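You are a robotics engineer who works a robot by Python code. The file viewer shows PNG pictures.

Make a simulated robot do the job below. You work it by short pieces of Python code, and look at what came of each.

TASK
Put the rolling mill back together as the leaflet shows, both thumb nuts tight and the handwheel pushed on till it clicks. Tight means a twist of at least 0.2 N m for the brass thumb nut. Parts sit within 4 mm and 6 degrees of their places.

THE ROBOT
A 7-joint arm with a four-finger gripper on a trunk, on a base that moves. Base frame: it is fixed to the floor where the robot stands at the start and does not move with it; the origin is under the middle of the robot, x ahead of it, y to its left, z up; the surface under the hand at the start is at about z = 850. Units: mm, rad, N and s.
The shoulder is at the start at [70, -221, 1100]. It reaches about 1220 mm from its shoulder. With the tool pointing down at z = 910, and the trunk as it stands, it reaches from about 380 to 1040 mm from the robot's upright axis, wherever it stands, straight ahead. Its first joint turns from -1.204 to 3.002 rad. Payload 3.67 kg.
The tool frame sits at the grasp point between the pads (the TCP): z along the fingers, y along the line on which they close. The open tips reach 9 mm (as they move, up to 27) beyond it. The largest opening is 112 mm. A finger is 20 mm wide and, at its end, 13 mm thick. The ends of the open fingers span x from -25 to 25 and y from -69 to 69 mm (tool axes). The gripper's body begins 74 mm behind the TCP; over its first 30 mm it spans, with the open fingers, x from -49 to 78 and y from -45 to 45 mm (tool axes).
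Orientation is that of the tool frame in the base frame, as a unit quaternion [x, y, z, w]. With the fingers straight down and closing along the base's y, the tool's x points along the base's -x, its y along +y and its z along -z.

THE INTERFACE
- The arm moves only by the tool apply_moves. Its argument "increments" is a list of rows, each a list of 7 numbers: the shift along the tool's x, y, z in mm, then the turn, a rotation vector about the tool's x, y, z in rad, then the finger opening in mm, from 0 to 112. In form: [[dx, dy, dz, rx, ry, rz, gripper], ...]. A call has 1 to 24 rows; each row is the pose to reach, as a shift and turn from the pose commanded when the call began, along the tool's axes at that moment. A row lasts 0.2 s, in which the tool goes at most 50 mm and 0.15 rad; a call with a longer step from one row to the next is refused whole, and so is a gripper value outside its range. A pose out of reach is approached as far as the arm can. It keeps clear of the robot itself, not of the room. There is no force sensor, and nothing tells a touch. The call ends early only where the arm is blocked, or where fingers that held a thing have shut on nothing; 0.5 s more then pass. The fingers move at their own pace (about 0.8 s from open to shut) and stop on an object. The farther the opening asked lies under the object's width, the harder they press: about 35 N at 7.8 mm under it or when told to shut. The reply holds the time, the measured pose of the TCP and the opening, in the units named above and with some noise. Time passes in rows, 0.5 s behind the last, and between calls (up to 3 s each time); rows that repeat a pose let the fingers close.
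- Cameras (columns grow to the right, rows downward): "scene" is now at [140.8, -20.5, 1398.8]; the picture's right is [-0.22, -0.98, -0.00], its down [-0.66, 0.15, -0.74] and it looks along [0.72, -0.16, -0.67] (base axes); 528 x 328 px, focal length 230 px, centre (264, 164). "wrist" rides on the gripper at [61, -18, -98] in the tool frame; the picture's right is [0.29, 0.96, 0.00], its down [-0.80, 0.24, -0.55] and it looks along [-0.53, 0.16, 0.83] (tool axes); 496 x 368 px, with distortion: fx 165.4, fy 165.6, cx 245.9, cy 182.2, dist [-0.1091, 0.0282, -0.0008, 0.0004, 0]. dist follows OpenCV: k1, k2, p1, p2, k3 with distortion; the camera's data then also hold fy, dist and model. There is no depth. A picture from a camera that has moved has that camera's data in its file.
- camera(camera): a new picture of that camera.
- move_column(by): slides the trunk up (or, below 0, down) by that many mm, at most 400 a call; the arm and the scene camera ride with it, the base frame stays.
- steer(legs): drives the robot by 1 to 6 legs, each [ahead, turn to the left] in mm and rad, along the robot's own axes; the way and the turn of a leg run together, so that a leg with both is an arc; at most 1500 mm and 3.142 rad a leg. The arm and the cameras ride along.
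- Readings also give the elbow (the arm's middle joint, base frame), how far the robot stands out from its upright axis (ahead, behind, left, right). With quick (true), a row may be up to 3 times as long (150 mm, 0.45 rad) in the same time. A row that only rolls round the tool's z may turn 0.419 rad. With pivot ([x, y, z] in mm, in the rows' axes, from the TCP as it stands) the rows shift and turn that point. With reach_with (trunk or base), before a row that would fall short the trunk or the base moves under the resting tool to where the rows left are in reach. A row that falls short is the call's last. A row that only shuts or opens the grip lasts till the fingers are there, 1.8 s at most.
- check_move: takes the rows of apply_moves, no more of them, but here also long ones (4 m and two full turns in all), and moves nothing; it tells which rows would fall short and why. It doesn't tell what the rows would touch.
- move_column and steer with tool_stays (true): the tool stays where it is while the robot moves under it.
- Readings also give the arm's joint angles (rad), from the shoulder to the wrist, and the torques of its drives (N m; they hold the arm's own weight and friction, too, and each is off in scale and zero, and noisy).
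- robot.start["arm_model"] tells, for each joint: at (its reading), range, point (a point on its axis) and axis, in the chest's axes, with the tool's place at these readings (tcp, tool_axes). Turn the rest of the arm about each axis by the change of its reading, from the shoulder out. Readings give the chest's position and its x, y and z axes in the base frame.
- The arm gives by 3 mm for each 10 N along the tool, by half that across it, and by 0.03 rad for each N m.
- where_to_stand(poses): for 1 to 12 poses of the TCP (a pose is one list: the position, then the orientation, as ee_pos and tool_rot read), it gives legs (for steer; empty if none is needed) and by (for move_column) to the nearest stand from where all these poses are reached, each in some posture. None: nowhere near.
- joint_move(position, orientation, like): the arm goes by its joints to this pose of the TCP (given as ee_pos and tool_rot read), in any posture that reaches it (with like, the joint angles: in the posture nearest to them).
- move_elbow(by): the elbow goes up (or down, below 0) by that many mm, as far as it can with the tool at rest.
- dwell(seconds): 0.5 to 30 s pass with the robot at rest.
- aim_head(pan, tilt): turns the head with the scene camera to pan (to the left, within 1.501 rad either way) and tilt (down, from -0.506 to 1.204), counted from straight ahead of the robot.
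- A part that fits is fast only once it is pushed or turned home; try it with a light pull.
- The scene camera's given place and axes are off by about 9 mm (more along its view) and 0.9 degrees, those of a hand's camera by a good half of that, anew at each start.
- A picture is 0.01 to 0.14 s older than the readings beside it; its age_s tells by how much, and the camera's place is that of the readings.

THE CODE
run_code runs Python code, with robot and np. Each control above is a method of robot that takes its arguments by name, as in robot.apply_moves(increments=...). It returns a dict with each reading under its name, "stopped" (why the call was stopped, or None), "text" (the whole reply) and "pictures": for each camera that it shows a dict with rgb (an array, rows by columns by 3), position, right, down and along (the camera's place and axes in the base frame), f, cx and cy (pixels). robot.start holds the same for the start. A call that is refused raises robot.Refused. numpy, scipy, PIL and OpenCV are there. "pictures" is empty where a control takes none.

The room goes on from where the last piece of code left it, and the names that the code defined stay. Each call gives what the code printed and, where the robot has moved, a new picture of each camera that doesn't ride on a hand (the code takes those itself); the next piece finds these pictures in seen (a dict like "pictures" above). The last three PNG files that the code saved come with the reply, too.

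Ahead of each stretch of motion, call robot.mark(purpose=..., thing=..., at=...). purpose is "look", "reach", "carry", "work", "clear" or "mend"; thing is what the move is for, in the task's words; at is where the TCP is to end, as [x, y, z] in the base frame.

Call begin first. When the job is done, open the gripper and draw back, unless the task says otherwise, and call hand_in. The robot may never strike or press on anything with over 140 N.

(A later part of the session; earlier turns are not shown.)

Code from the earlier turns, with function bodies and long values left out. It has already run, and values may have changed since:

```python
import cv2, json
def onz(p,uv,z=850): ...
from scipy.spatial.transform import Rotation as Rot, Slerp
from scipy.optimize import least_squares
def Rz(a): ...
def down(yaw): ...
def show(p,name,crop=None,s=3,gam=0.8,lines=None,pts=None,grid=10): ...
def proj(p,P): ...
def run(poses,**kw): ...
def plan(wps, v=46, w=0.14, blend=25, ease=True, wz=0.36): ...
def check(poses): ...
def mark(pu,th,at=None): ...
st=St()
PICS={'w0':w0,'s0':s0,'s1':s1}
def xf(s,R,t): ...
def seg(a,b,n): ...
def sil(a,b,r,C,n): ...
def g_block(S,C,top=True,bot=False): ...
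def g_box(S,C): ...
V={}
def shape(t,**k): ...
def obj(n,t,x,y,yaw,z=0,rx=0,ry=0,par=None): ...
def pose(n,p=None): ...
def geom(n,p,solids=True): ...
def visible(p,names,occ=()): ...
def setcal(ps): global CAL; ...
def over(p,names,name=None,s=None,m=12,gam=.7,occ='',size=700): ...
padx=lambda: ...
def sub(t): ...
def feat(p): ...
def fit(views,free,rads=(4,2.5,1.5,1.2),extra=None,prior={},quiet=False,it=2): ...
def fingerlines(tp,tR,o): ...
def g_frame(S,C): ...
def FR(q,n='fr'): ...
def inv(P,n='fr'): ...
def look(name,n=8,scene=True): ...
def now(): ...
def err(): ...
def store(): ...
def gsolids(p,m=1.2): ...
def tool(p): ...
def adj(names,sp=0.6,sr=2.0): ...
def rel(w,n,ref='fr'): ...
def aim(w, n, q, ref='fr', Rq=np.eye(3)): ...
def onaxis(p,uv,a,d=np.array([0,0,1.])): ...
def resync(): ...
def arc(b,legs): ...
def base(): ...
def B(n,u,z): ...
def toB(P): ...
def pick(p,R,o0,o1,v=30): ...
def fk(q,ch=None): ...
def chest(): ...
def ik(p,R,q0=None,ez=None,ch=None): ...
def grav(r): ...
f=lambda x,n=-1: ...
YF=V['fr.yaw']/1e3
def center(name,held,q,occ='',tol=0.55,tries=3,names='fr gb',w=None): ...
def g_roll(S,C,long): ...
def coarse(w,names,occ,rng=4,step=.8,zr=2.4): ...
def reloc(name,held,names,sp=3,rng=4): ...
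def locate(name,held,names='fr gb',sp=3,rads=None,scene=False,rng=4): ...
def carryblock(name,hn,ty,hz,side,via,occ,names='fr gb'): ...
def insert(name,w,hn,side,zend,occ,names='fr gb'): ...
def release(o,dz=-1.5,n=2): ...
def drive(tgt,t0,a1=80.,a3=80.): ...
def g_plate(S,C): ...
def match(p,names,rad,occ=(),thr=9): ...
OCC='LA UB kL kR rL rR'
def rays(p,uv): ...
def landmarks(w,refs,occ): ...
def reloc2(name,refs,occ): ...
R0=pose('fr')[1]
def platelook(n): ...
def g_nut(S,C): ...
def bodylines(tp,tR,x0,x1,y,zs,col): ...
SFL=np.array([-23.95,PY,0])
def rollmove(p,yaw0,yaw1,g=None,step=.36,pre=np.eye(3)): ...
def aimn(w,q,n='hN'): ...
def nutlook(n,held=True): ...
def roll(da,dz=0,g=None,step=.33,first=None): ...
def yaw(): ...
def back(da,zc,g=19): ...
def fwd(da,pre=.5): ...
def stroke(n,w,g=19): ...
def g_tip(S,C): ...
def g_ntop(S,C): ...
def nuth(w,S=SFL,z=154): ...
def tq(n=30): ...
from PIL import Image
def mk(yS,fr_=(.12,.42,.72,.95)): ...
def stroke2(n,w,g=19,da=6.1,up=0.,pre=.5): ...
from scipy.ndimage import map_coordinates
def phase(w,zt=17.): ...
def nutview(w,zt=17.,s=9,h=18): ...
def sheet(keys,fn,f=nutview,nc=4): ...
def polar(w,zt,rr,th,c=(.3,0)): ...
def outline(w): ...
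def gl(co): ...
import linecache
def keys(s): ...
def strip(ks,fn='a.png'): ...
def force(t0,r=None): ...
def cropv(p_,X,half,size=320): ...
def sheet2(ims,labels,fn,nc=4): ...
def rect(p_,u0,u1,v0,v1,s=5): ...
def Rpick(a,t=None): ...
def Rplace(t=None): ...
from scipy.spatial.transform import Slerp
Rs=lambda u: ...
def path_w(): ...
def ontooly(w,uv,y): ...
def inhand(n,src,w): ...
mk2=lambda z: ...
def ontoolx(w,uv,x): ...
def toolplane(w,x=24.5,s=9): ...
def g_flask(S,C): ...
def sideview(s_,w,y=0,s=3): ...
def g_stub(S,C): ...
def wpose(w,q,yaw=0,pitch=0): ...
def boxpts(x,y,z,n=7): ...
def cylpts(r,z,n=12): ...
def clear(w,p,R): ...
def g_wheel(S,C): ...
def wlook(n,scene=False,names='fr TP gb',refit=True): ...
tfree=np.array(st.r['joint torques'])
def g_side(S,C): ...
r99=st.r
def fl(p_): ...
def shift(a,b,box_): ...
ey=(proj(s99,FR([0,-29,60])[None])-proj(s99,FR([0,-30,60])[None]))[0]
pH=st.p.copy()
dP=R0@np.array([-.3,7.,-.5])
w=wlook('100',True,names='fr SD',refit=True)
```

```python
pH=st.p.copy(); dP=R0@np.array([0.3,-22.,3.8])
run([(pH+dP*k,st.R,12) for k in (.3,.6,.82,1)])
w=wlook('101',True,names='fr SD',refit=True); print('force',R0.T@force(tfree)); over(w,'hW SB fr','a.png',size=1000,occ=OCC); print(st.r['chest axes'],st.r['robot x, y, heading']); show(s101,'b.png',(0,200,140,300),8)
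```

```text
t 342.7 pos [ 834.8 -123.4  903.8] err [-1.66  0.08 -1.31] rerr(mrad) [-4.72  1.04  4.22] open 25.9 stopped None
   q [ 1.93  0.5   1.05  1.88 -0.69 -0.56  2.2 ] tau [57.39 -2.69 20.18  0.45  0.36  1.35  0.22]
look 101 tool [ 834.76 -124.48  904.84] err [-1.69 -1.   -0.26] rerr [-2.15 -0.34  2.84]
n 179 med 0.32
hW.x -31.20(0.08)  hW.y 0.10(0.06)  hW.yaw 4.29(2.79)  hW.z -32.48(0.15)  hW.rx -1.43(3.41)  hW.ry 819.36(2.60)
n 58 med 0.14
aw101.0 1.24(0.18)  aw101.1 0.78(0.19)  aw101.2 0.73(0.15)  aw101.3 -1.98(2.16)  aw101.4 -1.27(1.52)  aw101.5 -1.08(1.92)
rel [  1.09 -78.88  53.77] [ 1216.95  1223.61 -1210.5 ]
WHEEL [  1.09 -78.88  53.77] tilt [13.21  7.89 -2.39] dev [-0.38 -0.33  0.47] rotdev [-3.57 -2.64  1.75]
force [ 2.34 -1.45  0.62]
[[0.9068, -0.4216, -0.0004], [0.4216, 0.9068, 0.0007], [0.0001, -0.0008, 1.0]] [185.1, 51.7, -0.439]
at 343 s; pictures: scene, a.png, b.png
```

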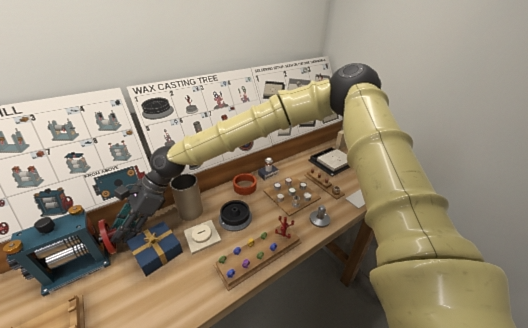

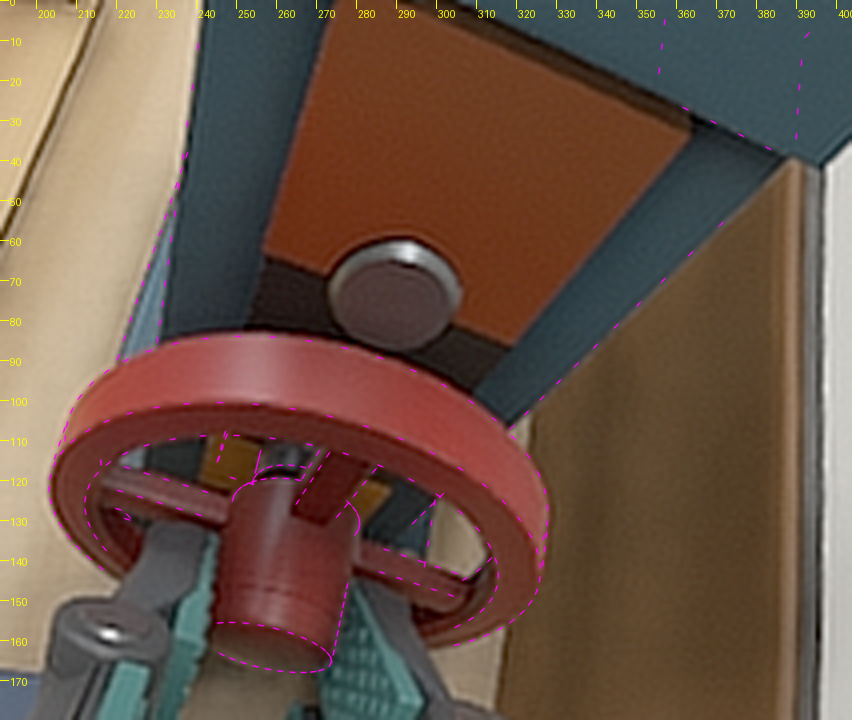

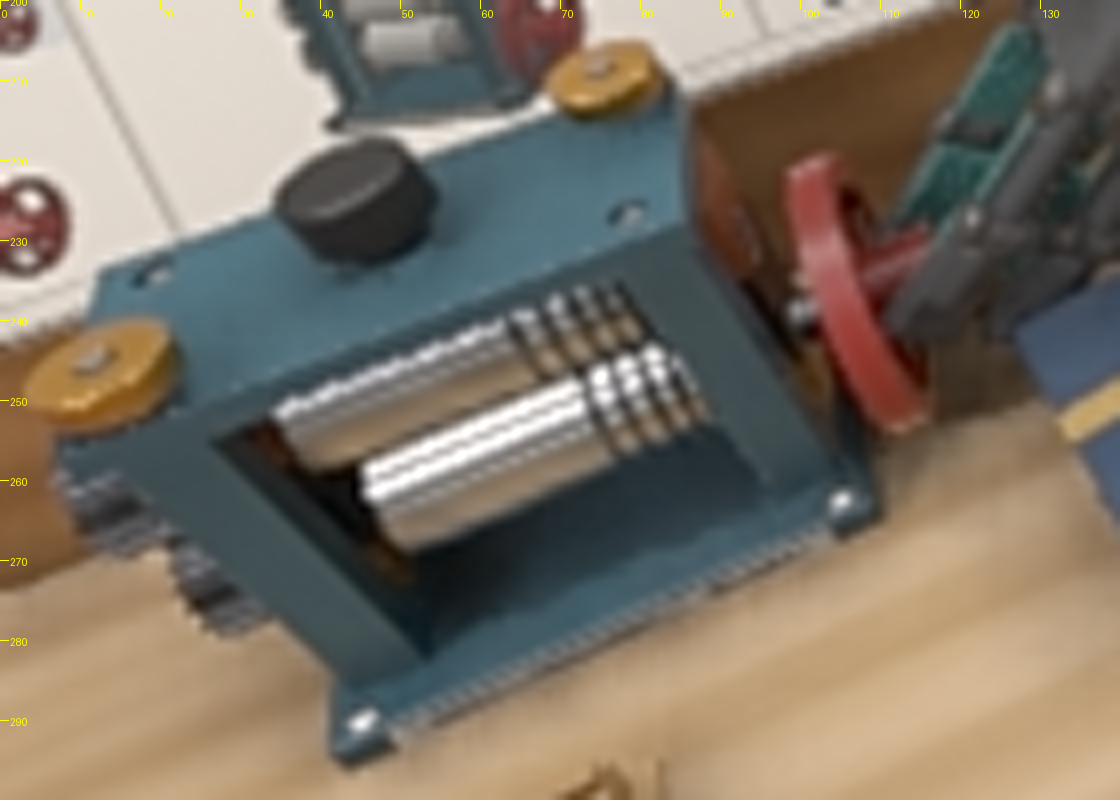

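```python
def shift(a,b,box_):
    x0,y0,x1,y1=box_; X,Y=np.meshgrid(np.arange(x0,x1,.5),np.arange(y0,y1,.5)); A=map_coordinates(fl(a).astype(float),[Y,X],order=3); Bf=fl(b).astype(float)
    S=[least_squares(lambda z:(map_coordinates(Bf,[Y+z[1],X+z[0]],order=3)*z[2]-A).ravel(),[u,-.4*u+.01,1.]) for u in (-3,-2,-1,.1,1,2)]
    return min(S,key=lambda s:s.cost).x[:2]
BX=dict(lowgroove=(72,248,83,255),upgroove=(66,238,76,245),lowend=(42,257,50,266),upend=(33,249,40,256),lowgear=(20,269,29,280),upgear=(9,262,17,269))
for k_ in ('s92','s94','s99','s100','s101'):
    d_={n:shift(s95,PICS[k_],b)@ey/(ey@ey) for n,b in BX.items()}; print(k_,{n:round(float(v),2) for n,v in d_.items()},'lower-upper',[round(float(d_['low'+n]-d_['up'+n]),2) for n in ('groove','end','gear')])
ims=[]
for k_ in ['w96','w97','w98','w99','w100','w101']:
    show(PICS[k_],'t.png',(235,95,295,140),9,gam=.6); ims.append(Image.open('t.png').convert('RGB'))
sheet2(ims,['w96','w97','w98','w99','w100','w101'],'t.png',3)
print({k:round(v,2) for k,v in V.items() if k.split('.')[0] in('roll','rol','brass','black','red','rolA','rolB')})
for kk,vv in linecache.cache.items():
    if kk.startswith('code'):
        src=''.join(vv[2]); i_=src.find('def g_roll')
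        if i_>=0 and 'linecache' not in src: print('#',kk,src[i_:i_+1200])
```

```text
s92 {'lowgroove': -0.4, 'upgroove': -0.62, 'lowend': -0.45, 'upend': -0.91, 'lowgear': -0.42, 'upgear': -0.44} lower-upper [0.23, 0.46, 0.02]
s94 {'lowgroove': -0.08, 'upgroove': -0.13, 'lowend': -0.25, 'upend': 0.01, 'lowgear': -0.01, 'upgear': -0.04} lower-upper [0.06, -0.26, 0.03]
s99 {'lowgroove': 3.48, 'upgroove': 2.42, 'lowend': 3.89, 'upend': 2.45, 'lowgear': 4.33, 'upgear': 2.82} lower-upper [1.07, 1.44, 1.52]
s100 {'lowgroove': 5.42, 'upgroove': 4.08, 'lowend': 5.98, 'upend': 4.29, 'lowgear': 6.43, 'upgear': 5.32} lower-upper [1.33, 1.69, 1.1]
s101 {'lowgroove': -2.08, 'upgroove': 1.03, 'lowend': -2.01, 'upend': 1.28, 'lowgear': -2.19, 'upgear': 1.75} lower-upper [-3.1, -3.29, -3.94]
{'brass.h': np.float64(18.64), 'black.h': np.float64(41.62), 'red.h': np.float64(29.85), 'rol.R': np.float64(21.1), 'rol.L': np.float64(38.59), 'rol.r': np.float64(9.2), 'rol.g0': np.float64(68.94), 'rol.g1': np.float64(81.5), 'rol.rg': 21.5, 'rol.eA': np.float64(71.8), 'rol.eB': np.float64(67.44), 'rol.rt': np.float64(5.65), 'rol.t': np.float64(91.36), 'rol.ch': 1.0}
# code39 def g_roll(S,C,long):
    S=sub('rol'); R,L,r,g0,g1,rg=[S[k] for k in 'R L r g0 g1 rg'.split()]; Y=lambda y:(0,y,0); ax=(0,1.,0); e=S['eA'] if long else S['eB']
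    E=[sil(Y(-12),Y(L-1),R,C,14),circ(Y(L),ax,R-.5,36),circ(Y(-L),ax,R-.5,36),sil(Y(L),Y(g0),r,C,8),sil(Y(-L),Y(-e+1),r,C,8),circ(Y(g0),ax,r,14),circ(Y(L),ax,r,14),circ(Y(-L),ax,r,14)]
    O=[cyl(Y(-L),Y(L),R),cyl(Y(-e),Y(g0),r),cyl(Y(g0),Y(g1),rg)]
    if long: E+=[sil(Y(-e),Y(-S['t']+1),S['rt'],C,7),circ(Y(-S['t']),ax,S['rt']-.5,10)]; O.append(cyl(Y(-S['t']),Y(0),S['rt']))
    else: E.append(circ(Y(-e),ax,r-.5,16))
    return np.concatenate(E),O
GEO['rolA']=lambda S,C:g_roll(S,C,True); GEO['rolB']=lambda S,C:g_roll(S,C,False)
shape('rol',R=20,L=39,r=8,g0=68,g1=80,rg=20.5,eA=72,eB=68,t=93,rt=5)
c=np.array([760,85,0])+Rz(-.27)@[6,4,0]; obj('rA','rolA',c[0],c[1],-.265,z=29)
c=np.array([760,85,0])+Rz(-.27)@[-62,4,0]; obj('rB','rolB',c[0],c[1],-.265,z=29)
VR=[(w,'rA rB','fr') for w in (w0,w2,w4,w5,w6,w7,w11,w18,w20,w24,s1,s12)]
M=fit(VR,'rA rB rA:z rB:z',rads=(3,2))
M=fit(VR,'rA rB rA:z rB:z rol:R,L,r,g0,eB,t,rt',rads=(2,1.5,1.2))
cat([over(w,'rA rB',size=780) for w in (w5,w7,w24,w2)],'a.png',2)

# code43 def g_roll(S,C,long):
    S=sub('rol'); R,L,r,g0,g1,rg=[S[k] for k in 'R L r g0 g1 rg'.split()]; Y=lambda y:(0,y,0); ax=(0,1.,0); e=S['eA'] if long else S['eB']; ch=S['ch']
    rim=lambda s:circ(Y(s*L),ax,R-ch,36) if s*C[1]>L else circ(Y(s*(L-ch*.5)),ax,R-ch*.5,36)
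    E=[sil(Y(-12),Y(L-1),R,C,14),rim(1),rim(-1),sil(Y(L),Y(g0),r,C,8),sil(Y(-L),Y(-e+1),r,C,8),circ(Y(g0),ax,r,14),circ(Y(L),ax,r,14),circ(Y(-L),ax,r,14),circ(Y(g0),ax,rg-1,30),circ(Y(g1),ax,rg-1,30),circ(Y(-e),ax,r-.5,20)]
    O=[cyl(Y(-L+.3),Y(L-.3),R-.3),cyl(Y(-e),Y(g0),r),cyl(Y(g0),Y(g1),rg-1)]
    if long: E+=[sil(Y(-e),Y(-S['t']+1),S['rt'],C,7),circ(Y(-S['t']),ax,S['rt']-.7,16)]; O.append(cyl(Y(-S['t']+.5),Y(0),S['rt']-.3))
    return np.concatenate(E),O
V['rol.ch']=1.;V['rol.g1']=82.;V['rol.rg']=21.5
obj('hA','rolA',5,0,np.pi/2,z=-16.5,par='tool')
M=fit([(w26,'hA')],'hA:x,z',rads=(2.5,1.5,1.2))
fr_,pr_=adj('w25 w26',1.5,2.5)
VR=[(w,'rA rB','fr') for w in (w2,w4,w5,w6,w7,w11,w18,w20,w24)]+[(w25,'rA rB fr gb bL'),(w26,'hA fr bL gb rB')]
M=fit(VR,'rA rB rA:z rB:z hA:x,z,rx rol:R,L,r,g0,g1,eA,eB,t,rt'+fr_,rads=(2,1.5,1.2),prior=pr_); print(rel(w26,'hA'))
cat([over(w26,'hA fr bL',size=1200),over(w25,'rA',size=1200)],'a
at 343 s; pictures: t.png
```

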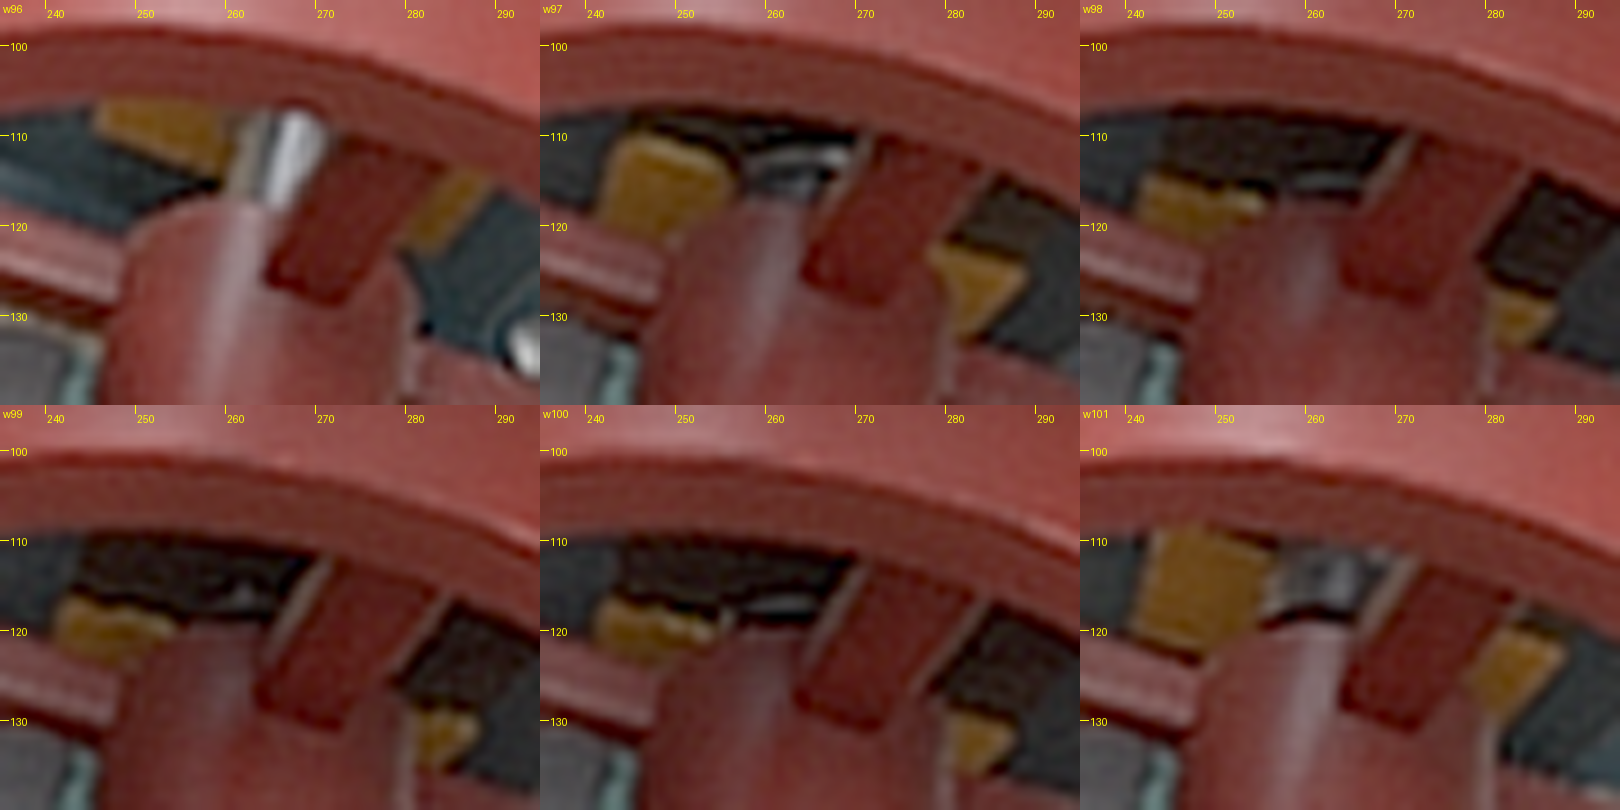

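```python
fit([(w101,'gb2','hW')],'gb2',rads=(6,4,2.5,1.5)); print(inv(pose('gb2')[0])-inv(pose('gb')[0]))
for dy in (-14,-17,-19,-21):
    print(dy,clear(w101,st.p+R0@[0,dy,0],st.R))
print(clear(w95,w95['cp'],w95['cR']))
for k_ in ('w95','w96','w97','w101'): print(k_,inv(PICS[k_]['cp']),1000*R0.T@Rot.from_matrix(PICS[k_]['cR']@st.R.T).as_rotvec())
```

```text
n 27 med 0.093
gb2.x 749.49(0.07)  gb2.y -153.65(0.10)  gb2.yaw -112.92(2.11)
[-5.68 -0.02  0.  ]
-14 {'fing-box': -3.7, 'knuck-box': 4.6, 'body-flask': 13.4, 'prot-flask': 8.3, 'fl-flask': 11.6}
-17 {'fing-box': -4.1, 'knuck-box': 4.6, 'body-flask': 10.9, 'prot-flask': 5.3, 'fl-flask': 9.4, 'wheel-box': 14.8}
-19 {'fing-box': -4.3, 'knuck-box': 4.6, 'body-flask': 9.4, 'prot-flask': 3.3, 'fl-flask': 8.0, 'wheel-box': 12.8}
-21 {'fing-box': -4.6, 'knuck-box': 4.6, 'body-flask': 8.1, 'prot-flask': 1.3, 'fl-flask': 6.6, 'wheel-box': 10.8}
{'fing-box': -1.1, 'knuck-box': 3.6, 'body-flask': 11.8, 'prot-flask': 6.3, 'fl-flask': 8.7, 'wheel-box': 12.8}
w95 [   4.18 -142.13   54.68] [-5.4  -1.13 63.9 ]
w96 [   3.26 -136.14   54.35] [ 1.  -5.4 48.1]
w97 [   1.1  -120.05   54.04] [0. 0. 0.]
w101 [   1.1  -123.55   55.14] [0. 0. 0.]
at 343 s; pictures: none, as the robot has not moved
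```

```python
mark('mend','handwheel',FR([.6,-118,55]))
pB=FR([.8,-123.55,55.0]); ey_=R0@np.array([0,1.,0])
run([(pB+ey_*k,st.R,12) for k in (-4,-9,-12,-12,-8,-3,2,5)])
def wstep(n):
    import io,contextlib
    with contextlib.redirect_stdout(io.StringIO()):
        w=wlook(n,True,names='fr SD',refit=True)
    d_={k:shift(s95,PICS['s'+n],b)@ey/(ey@ey) for k,b in BX.items()}; ro=np.mean([d_['low'+k]-d_['up'+k] for k in ('groove','end','gear')])
    q=inv(pose('hW',w)[0]); print(n,'cmd y',round(inv(st.p)[1],2),'wheel',q,'roller',round(ro,2),'rel',round(q[1]-ro,2),'dev',inv(tool(w)[0])-inv(st.p),'F',R0.T@force(tfree),'hWz',round(V['hW.z'],2),'twist',round(np.mean([d_['up'+k] for k in ('groove','end','gear')]),2)); return w
w=wstep('102')
```

```text
t 344.6 pos [ 836.1 -118.4  903.5] err [-1.39  0.18 -1.46] rerr(mrad) [-4.72  1.04  4.22] open 25.9 stopped None
   q [ 1.94  0.49  1.04  1.88 -0.68 -0.55  2.2 ] tau [56.98 -3.55 22.14  1.69  0.81  1.4   0.34]
102 cmd y -118.55 wheel [  0.62 -73.88  53.72] roller -3.4 rel -70.48 dev [-0.54 -0.29  0.6 ] F [0.66 0.74 2.29] hWz -32.41 twist 1.54
at 345 s; pictures: scene
```

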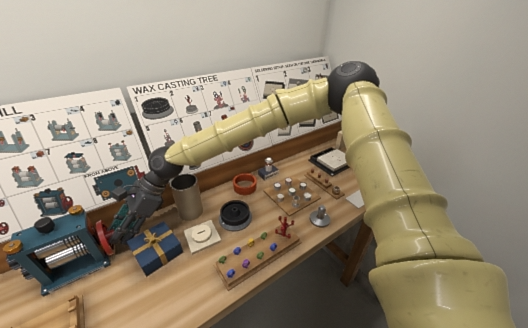

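```python
STAT=[(41,284,52,296),(101,257,111,269),(33,216,57,234),(2,239,22,254),(67,204,85,216),(15,231,24,238),(74,224,83,231),(0,221,11,236),(42,200,62,218),(56,268,70,290),(82,205,96,218),(0,268,14,280)]
def rollers(s_):
    C=np.array([[(b[0]+b[2])/2,(b[1]+b[3])/2,1] for b in STAT]); D=np.array([shift(s95,s_,b) for b in STAT])
    ok=[0,2,3,4,5,6,7,8]; A=np.linalg.lstsq(C[ok],D[ok],rcond=None)[0]; out={}
    for n,b in BX.items():
        c=np.array([(b[0]+b[2])/2,(b[1]+b[3])/2]); X=onz(s95,c,850+(60 if n[0]=='l' else 100)); e=(proj(s95,(X+ey_)[None])-proj(s95,X[None]))[0]
        out[n]=round(float((shift(s95,s_,b)-np.r_[c,1]@A)@e/(e@e)),2)
    return out,np.abs(C[ok]@A-D[ok]).mean().round(2),D[ok].mean(0)
for k_ in ('s92','s99','s100','s101','s102'): print(k_,*rollers(PICS[k_]))
ims=[]
for k_ in ['w97','w100','w101','w102']:
    show(PICS[k_],'t.png',(225,60,315,140),8,gam=.6); ims.append(Image.open('t.png').convert('RGB'))
sheet2(ims,['w97','w100','w101','w102'],'t.png',2); show(s102,'b.png',(0,200,140,300),8)
```

```text
s92 {'lowgroove': 0.12, 'upgroove': -0.11, 'lowend': -0.01, 'upend': -0.41, 'lowgear': -0.04, 'upgear': -0.07} 0.06 [ 0.13 -0.29]
s99 {'lowgroove': 1.47, 'upgroove': 0.43, 'lowend': 1.77, 'upend': 0.49, 'lowgear': 2.03, 'upgear': 0.77} 0.12 [-1.06  0.  ]
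s100 {'lowgroove': 1.57, 'upgroove': 0.33, 'lowend': 1.93, 'upend': 0.47, 'lowgear': 2.1, 'upgear': 1.19} 0.17 [-1.84  0.5 ]
s101 {'lowgroove': -2.6, 'upgroove': 0.41, 'lowend': -2.34, 'upend': 0.57, 'lowgear': -2.32, 'upgear': 0.86} 0.08 [-0.36 -0.13]
s102 {'lowgroove': -2.61, 'upgroove': 0.4, 'lowend': -2.37, 'upend': 0.46, 'lowgear': -2.36, 'upgear': 0.91} 0.09 [-0.43 -0.1 ]
at 345 s; pictures: t.png, b.png
```

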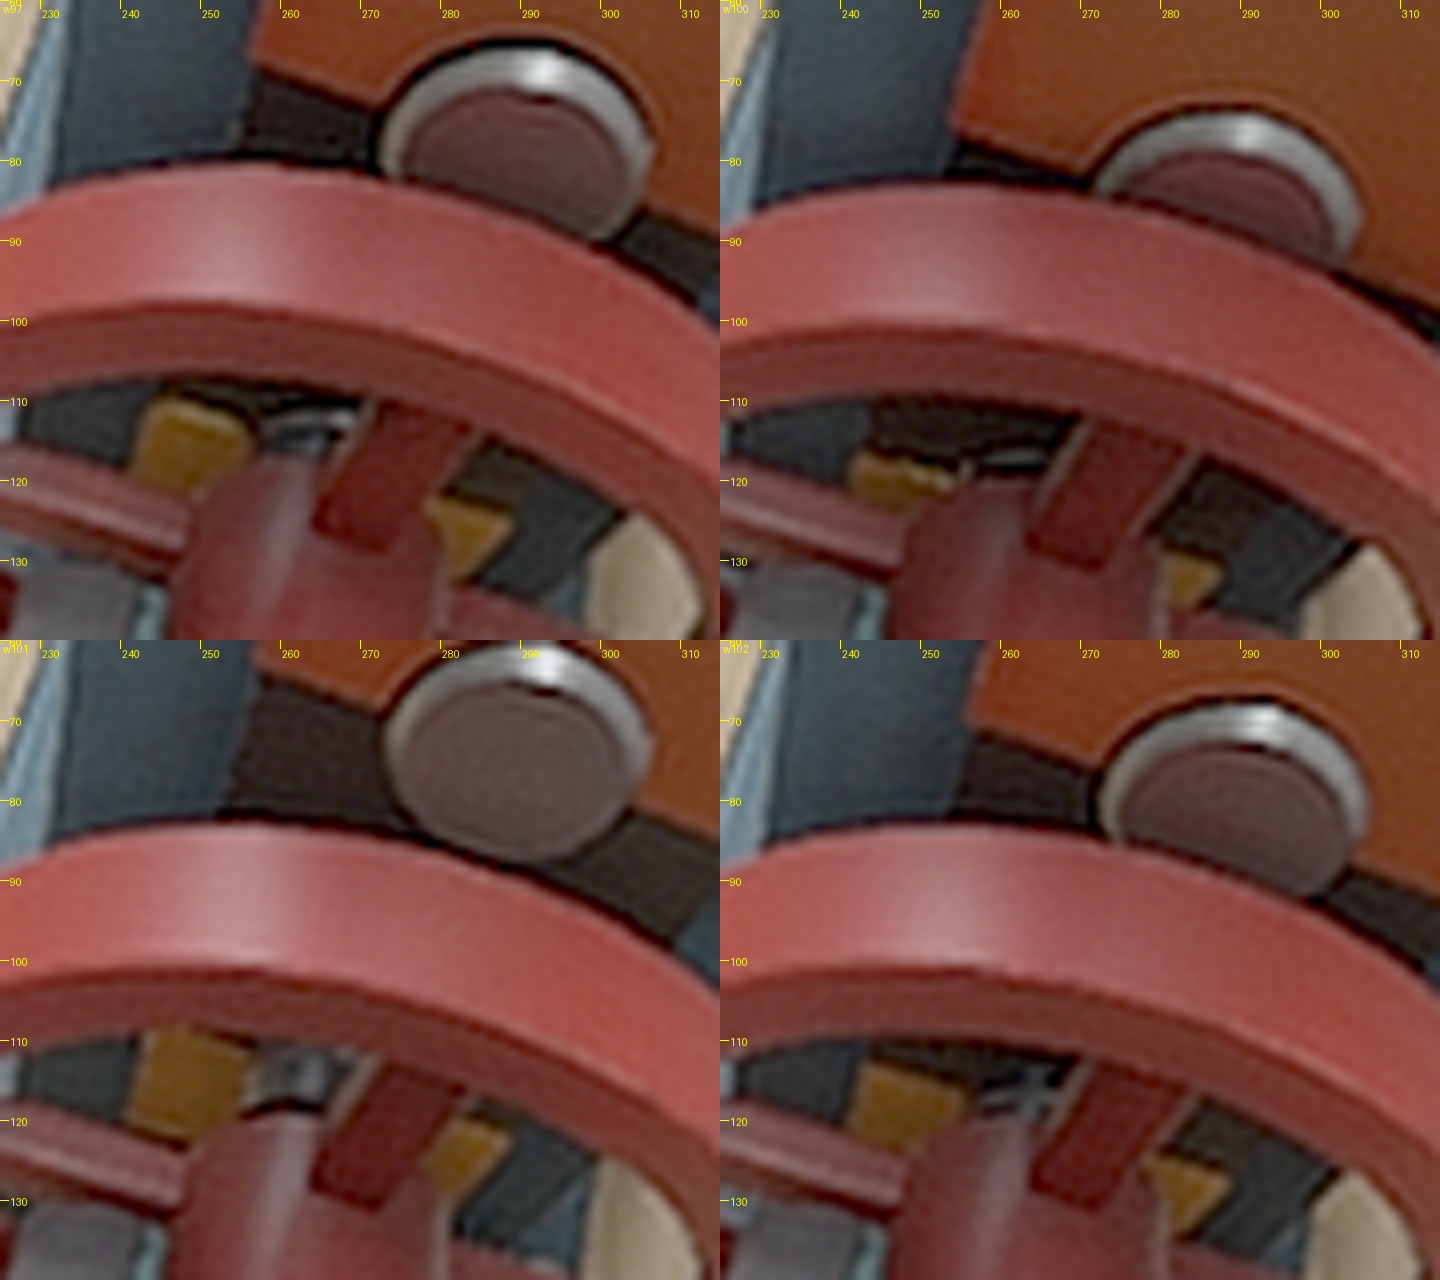

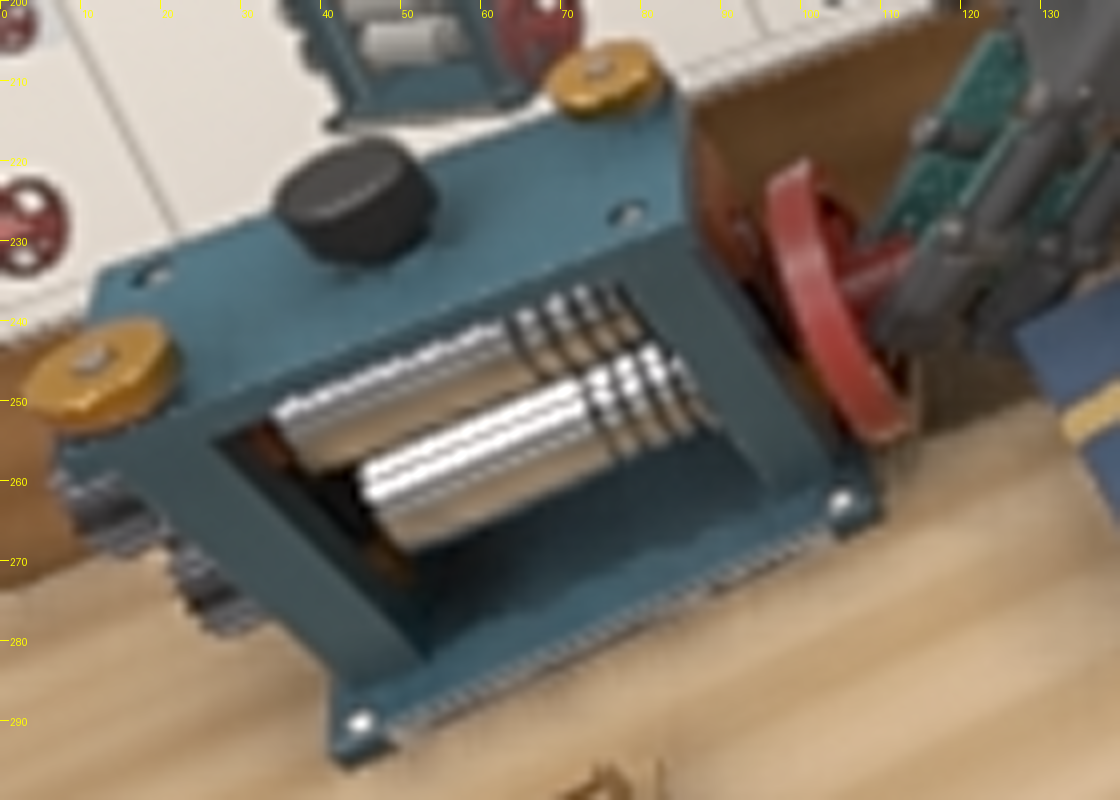

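```python
mark('work','handwheel',FR([.6,-116,55]))
PY_=lambda y,dz=0:FR([.8,y,55.0+dz])
run([(PY_(y,dz),st.R,12) for y,dz in ((-115,0),(-111,-.3),(-106.5,-.7),(-102,-1.2))])
w=wstep('103')
run([(PY_(y,dz),st.R,12) for y,dz in ((-107,-.7),(-112,-.2),(-115,0),(-116.7,0))])
w=wstep('104')
for k_ in ('s103','s104'): print(k_,*rollers(PICS[k_]))
```

```text
t 345.6 pos [ 837.9 -115.3  904.6] err [ -3.94 -12.69   0.84] rerr(mrad) [-6.2  -0.08  3.63] open 25.9 stopped None
   q [ 1.94  0.48  1.04  1.88 -0.68 -0.55  2.21] tau [ 56.89 -18.22  32.01   3.92   1.98   4.47   0.34]
103 cmd y -102.0 wheel [  0.78 -69.42  53.88] roller 1.07 rel -70.49 dev [ -0.36 -12.31   1.89] F [ 5.05 27.3   1.14] hWz -32.31 twist 5.66
t 346.8 pos [ 837.9 -115.8  904.7] err [-0.07  0.99 -0.26] rerr(mrad) [-5.08 -1.56  3.17] open 25.9 stopped None
   q [ 1.94  0.49  1.04  1.88 -0.68 -0.55  2.2 ] tau [58.   -0.52 19.66 -0.36  0.23  1.22  0.24]
104 cmd y -116.7 wheel [  0.77 -69.79  53.84] roller 1.16 rel -70.96 dev [-0.28  2.01  0.66] F [ 2.57 -4.6   1.78] hWz -32.31 twist -0.28
s103 {'lowgroove': 1.67, 'upgroove': 0.34, 'lowend': 1.86, 'upend': 1.06, 'lowgear': 2.23, 'upgear': 1.3} 0.15 [-2.27  0.66]
s104 {'lowgroove': 1.59, 'upgroove': 0.66, 'lowend': 1.32, 'upend': 0.43, 'lowgear': 1.79, 'upgear': 0.62} 0.06 [ 0.3  -0.69]
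at 347 s; pictures: scene
```

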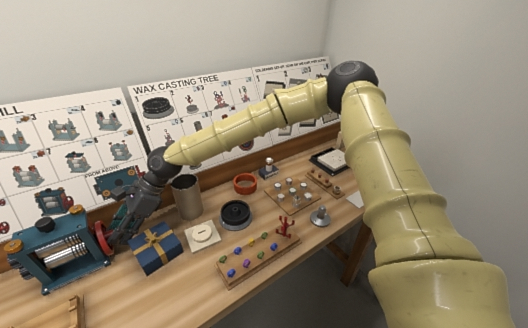

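```python
run([(PY_(y),st.R,12) for y in (-117.7,-118.7)])
w=wstep('105'); print(*rollers(s105))
```

```text
t 347.5 pos [ 837.6 -117.6  904.1] err [ 0.15  1.12 -0.86] rerr(mrad) [-5.08 -1.56  3.17] open 25.9 stopped None
   q [ 1.94  0.49  1.04  1.88 -0.68 -0.56  2.2 ] tau [57.57 -1.85 20.74 -0.56  0.38  1.26  0.31]
105 cmd y -118.7 wheel [  0.81 -72.07  53.71] roller -1.3 rel -70.77 dev [-0.2   1.68  0.64] F [ 2.39 -3.16  1.86] hWz -32.39 twist 1.02
{'lowgroove': -0.69, 'upgroove': 0.38, 'lowend': -0.69, 'upend': 0.43, 'lowgear': -0.63, 'upgear': 0.63} 0.09 [-0.31 -0.35]
at 347 s; pictures: scene
```

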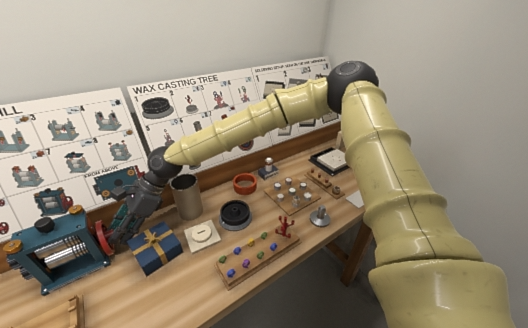

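```python
mark('clear','handwheel',FR([1,-133,130]))
Rw=st.R.copy(); yV=YF-np.pi/2+.5; Rv1=down(yV); sl=Slerp([0,1],Rot.from_matrix([Rw,Rv1]))
pl0=[(PY_(-118.2),Rw,31),(FR([1.5,-122,57]),Rw,31),(FR([2,-128,66]),Rw,31),(FR([2,-131,88]),Rw,33),(FR([2,-131,118]),Rs(.05),36)]
print([clear(w105,p_,R_) for p_,R_,_ in pl0])
run(pl0)
mark('reach','brass thumb nut',FR(SFL+[0,0,172]))
pl=plan([(FR([-3,-122,185]),Rs(.25),36),(FR([-15,-65,232]),Rs(.55),36),(FR([-24,35,228]),Rs(.92),36),(FR(SFL+[0,0,196]),Rv1,35)]); check(pl); run(pl)
w=look('106'); reloc('106',OCC+' N1 N2s','fr TP'); print(inv(tool(w)[0]),SFL,st.r['elbow'],st.r['chest axes']); over(w,'fr TP N1','a.png',size=1000,occ=OCC); show(s106,'b.png',(0,150,180,300),6)
```

```text
[{'fing-box': -1.3, 'knuck-box': 4.7}, {'fing-box': -0.9, 'knuck-box': 6.7}, {'fing-box': -0.2}, {'fing-box': 10.8}, {}]
t 349.2 pos [ 834.3 -131.5  968.7] err [-1.07 -0.6   0.74] rerr(mrad) [-2.    1.77  1.4 ] open 35.6 stopped None
   q [ 2.02  0.52  1.07  1.87 -0.65 -0.67  2.22] tau [53.92 -3.38 17.94 -0.26  0.41  0.89  0.23]
9 rows: every row is in reach
t 351.4 pos [ 857.1   54.3 1044.8] err [-1.58  1.1  -1.16] rerr(mrad) [ 1.24  1.57 -2.72] open 35.6 stopped None
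   q [ 2.29 -0.08  1.11  1.57 -0.78 -1.18  2.21] tau [47.42 10.6  14.19 -4.19 -0.27  0.47  0.2 ]
look 106 tool [ 859.55   54.07 1044.56] err [ 0.87  0.88 -1.4 ] rerr [1.24 2.11 1.5 ]
n 85 med 0.268
aw106.0 -0.39(0.25)  aw106.1 1.51(0.35)  aw106.2 -0.45(0.41)  aw106.3 -0.81(1.87)  aw106.4 2.53(1.73)  aw106.5 0.86(2.19)
[-24.12  55.18 194.15] [-23.95  52.75   0.  ] [548.0, -277.1, 1430.7] [[0.9068, -0.4216, -0.0003], [0.4216, 0.9068, 0.0002], [0.0002, -0.0003, 1.0]]
at 351 s; pictures: scene, a.png, b.png
```

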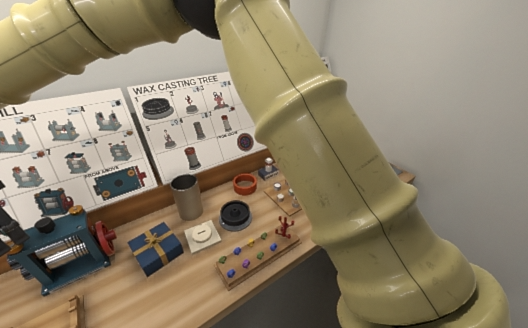

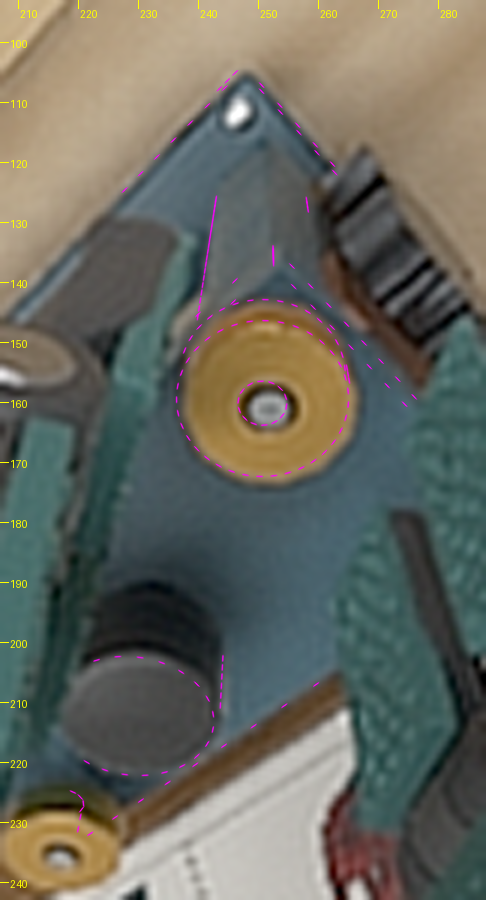

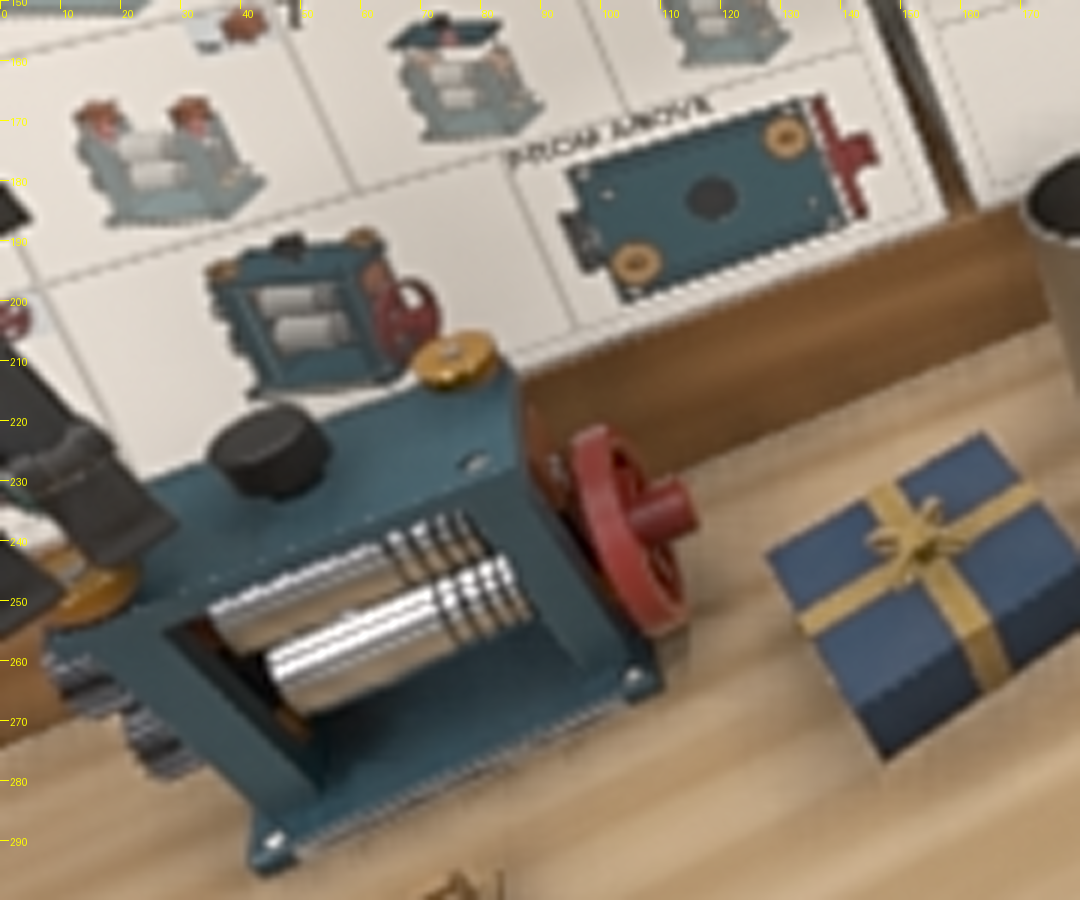

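```python
V['N1.z']=142.3; fit([(w106,'N1')],'N1:x,y',rads=(2,1.5,1.2))
p=w106['cp']+FR([V['N1.x'],V['N1.y'],171])-tool(w106)[0]; print(inv(p),st.r["joints allow a turn about the tool's z of"])
p0_=st.p.copy(); run([(np.r_[p[:2],p0_[2]-5],Rv1,34),(np.r_[p[:2],p[2]+6],Rv1,33),(p,Rv1,33),(p,Rv1,12)])
w=look('107',scene=False); t107=np.array(st.r['joint torques'])
mark('work','brass thumb nut',p)
run([(st.p,st.R@Rz(a),12) for a in (.08,.2,.32,.44,.55,.63,.68)])
w=look('108',scene=False); t108=np.array(st.r['joint torques'])
strip(['107','108']); sheet(['107','108'],'b.png',nc=2)
```

```text
n 73 med 0.229
N1.x -23.42(0.09)  N1.y 54.22(0.08)
[-23.26  51.78 172.85] [1.047, -5.411]
t 352.7 pos [ 859.4   54.3 1022.6] err [ 0.3   2.21 -0.21] rerr(mrad) [0.91 4.38 1.65] open 23.5 stopped None
   q [ 2.27 -0.09  1.09  1.58 -0.79 -1.15  2.21] tau [49.09 12.01 13.27 -5.49 -0.51  0.89  0.37]
look 107 tool [ 860.85   53.01 1022.81] err [1.75 0.92 0.  ] rerr [0.49 5.1  4.92]
t 354.4 pos [ 859.2   54.6 1022.4] err [ 0.1   2.51 -0.41] rerr(mrad) [0.63 2.76 9.86] open 22.6 stopped None
   q [ 2.38 -0.15  0.98  1.58 -0.63 -1.06  2.78] tau [45.87 13.68 10.8  -5.27 -0.02  0.48  0.52]
look 108 tool [ 858.72   53.45 1022.55] err [-0.38  1.36 -0.26] rerr [ 0.76 -0.26 12.69]
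107 15.5 -0.4 [(np.float64(0.16), np.float64(0.077))] top 157.35
108 15.0 -0.2 [(np.float64(0.14), np.float64(-0.043))] top 157.59
at 354 s; pictures: scene, a.png, b.png
```

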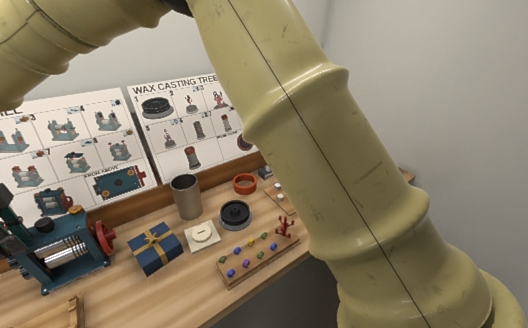

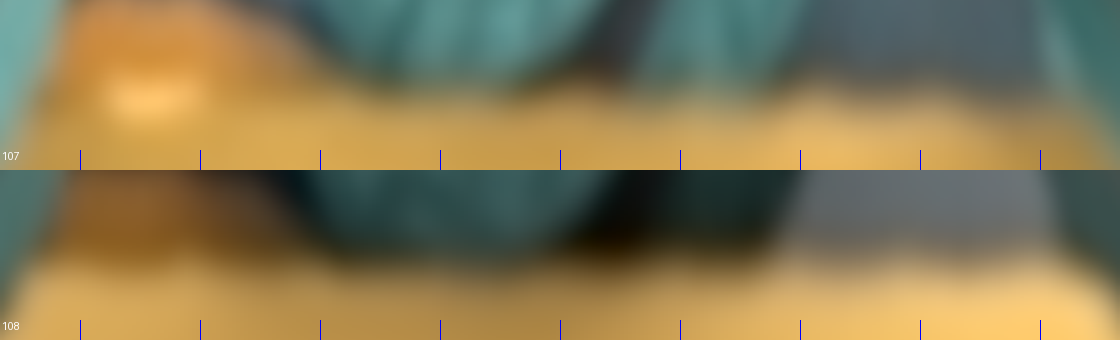

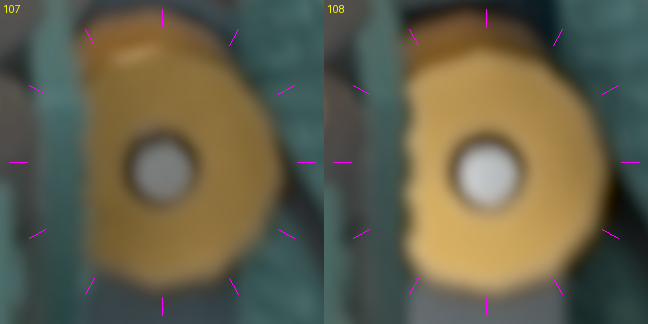

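```python
run([(st.p+[0,0,6],st.R,12),(st.p+[0,0,12],st.R,12)])
w=look('109',scene=False); print(force(t108)); strip(['108','109'])
for k_ in ('108','109'):
    keep=dict(V); V['hN.x']=.3; V['hN.z']=-29; fit([(PICS['w'+k_],'hN')],'hN:y,z',rads=(3,2,1.2)); V.update(keep)
```

```text
t 355.2 pos [ 859.    53.1 1026.5] err [-0.1   1.01 -8.31] rerr(mrad) [-3.2   5.07  1.58] open 22.6 stopped None
   q [ 2.38 -0.15  0.98  1.58 -0.62 -1.07  2.78] tau [ 57.5   20.41  15.17 -10.95  -0.35   1.05   0.17]
look 109 tool [ 859.07   53.02 1027.76] err [-0.03  0.93 -7.05] rerr [-3.28  5.08  5.91]
[ 2.33  0.75 16.78]
108 15.0 -0.2 [(np.float64(0.14), np.float64(-0.043))] top 157.59
109 19.75 -0.4 [(np.float64(0.12), np.float64(-0.034))] top 158.05
n 41 med 0.37
hN.y 0.58(0.13)  hN.z -29.01(0.18)
n 38 med 0.424
hN.y -0.12(0.15)  hN.z -33.56(0.21)
at 355 s; pictures: scene, a.png
```

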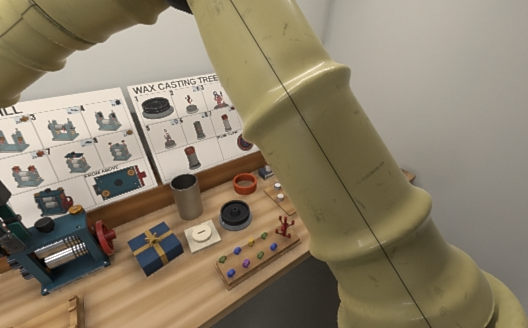

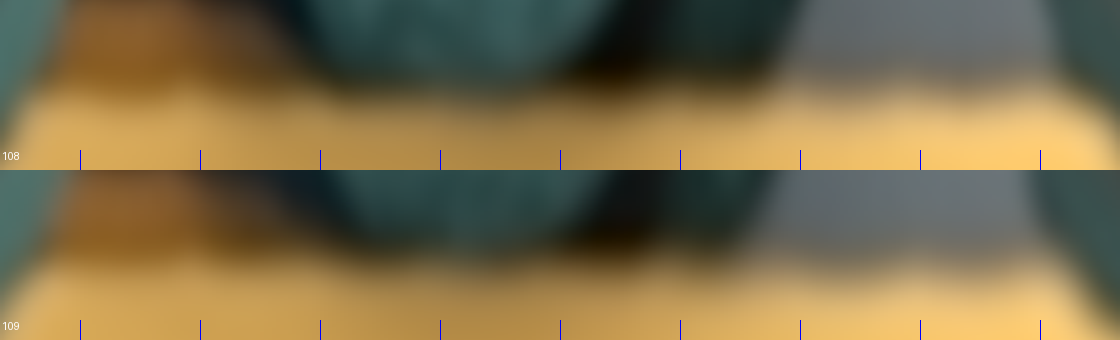

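```python
run([(st.p,st.R,0),(st.p+[0,0,2.5],st.R,0)])
w=look('110',scene=False); print(force(t108))
keep=dict(V); V['hN.x']=.3; V['hN.z']=-34; fit([(w,'hN')],'hN:y,z',rads=(3,2,1.2)); V.update(keep)
sheet(['108','109','110'],'b.png',nc=3)
```

```text
t 356.1 pos [ 859.1   54.1 1029.4] err [ 0.    2.01 -7.91] rerr(mrad) [-2.57  7.83  1.58] open 22.6 stopped None
   q [ 2.39 -0.15  0.98  1.58 -0.61 -1.08  2.78] tau [ 59.23  20.33  15.12 -12.36  -0.42   1.06   0.28]
look 110 tool [ 858.1    54.04 1028.91] err [-1.    1.96 -8.4 ] rerr [-2.19  7.35  3.58]
[ 2.79  0.61 18.93]
n 40 med 0.342
hN.y 0.48(0.14)  hN.z -36.13(0.20)
at 356 s; pictures: scene, b.png
```

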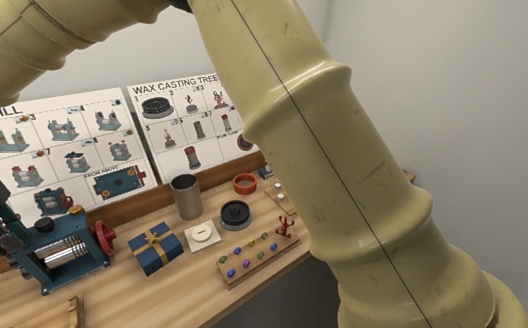

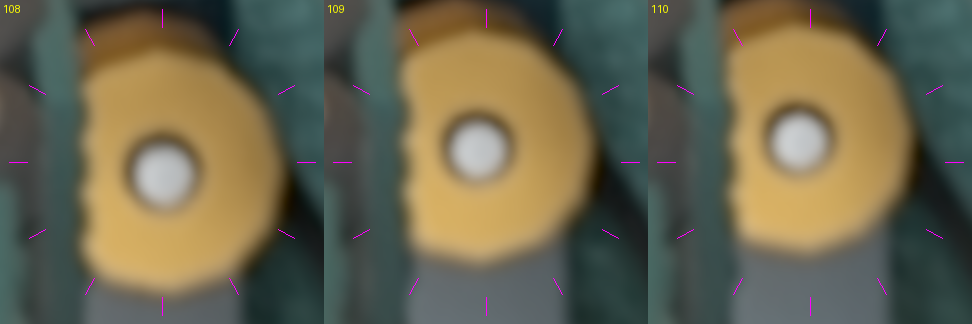

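```python
def hp(p_): f=fl(p_).astype(float); f=np.log(f+f.max()*.02); return cv2.GaussianBlur(f,(0,0),.7)-cv2.GaussianBlur(f,(0,0),3)
def fshift(a,b,box_):
    x0,y0,x1,y1=box_; X,Y=np.meshgrid(np.arange(x0,x1,.5),np.arange(y0,y1,.5)); A=map_coordinates(hp(a),[Y,X],order=3); Bf=hp(b); u=np.arange(-3,3,.05)
    c=[np.corrcoef(A.ravel(),map_coordinates(Bf,[Y+.25*k,X+k],order=3).ravel())[0,1] for k in u]; return round(u[np.argmax(c)],2),round(max(c),2)
for k_ in ['86','108','85','107','70','73','82','83','84','72','81','87','88','80','79']:
    p_=PICS['w'+k_]; I_,zt_,y_=outline(p_); ph=phase(p_,zt_)[0][1]%(np.pi/6)
    l_=fshift(w86,p_,(205,172,226,212)); r_=fshift(w86,p_,(289,184,308,215))
    print(k_,round(ph,2),l_,r_,'gap px',round(r_[0]-l_[0],2))
sheet2([(show(PICS['w'+k_],'t.png',(190,130,330,240),4),Image.open('t.png').convert('RGB'))[1] for k_ in ('86','87')],['86','87'],'t.png',2)
```

```text
86 0.5 (np.float64(-0.0), np.float64(1.0)) (np.float64(-0.0), np.float64(1.0)) gap px 0.0
108 0.48 (np.float64(0.7), np.float64(0.9)) (np.float64(-0.8), np.float64(0.82)) gap px -1.5
85 0.07 (np.float64(0.35), np.float64(0.77)) (np.float64(-0.65), np.float64(0.54)) gap px -1.0
107 0.08 (np.float64(0.2), np.float64(0.87)) (np.float64(-0.4), np.float64(0.68)) gap px -0.6
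70 0.08 (np.float64(0.25), np.float64(0.78)) (np.float64(-0.1), np.float64(0.66)) gap px -0.35
73 0.09 (np.float64(0.85), np.float64(0.77)) (np.float64(-0.85), np.float64(0.46)) gap px -1.7
82 0.11 (np.float64(0.3), np.float64(0.76)) (np.float64(-0.5), np.float64(0.58)) gap px -0.8
83 0.1 (np.float64(0.35), np.float64(0.87)) (np.float64(-0.4), np.float64(0.77)) gap px -0.75
84 0.11 (np.float64(0.35), np.float64(0.96)) (np.float64(-0.4), np.float64(0.97)) gap px -0.75
72 0.24 (np.float64(0.15), np.float64(0.79)) (np.float64(0.1), np.float64(0.65)) gap px -0.05
81 0.23 (np.float64(0.45), np.float64(0.77)) (np.float64(-0.7), np.float64(0.57)) gap px -1.15
87 0.28 (np.float64(0.9), np.float64(0.95)) (np.float64(-0.8), np.float64(0.76)) gap px -1.7
88 0.3 (np.float64(0.95), np.float64(0.95)) (np.float64(-0.9), np.float64(0.76)) gap px -1.85
80 0.38 (np.float64(0.75), np.float64(0.77)) (np.float64(-0.9), np.float64(0.59)) gap px -1.65
79 0.42 (np.float64(0.6), np.float64(0.74)) (np.float64(-0.95), np.float64(0.4)) gap px -1.55
at 356 s; pictures: t.png
```

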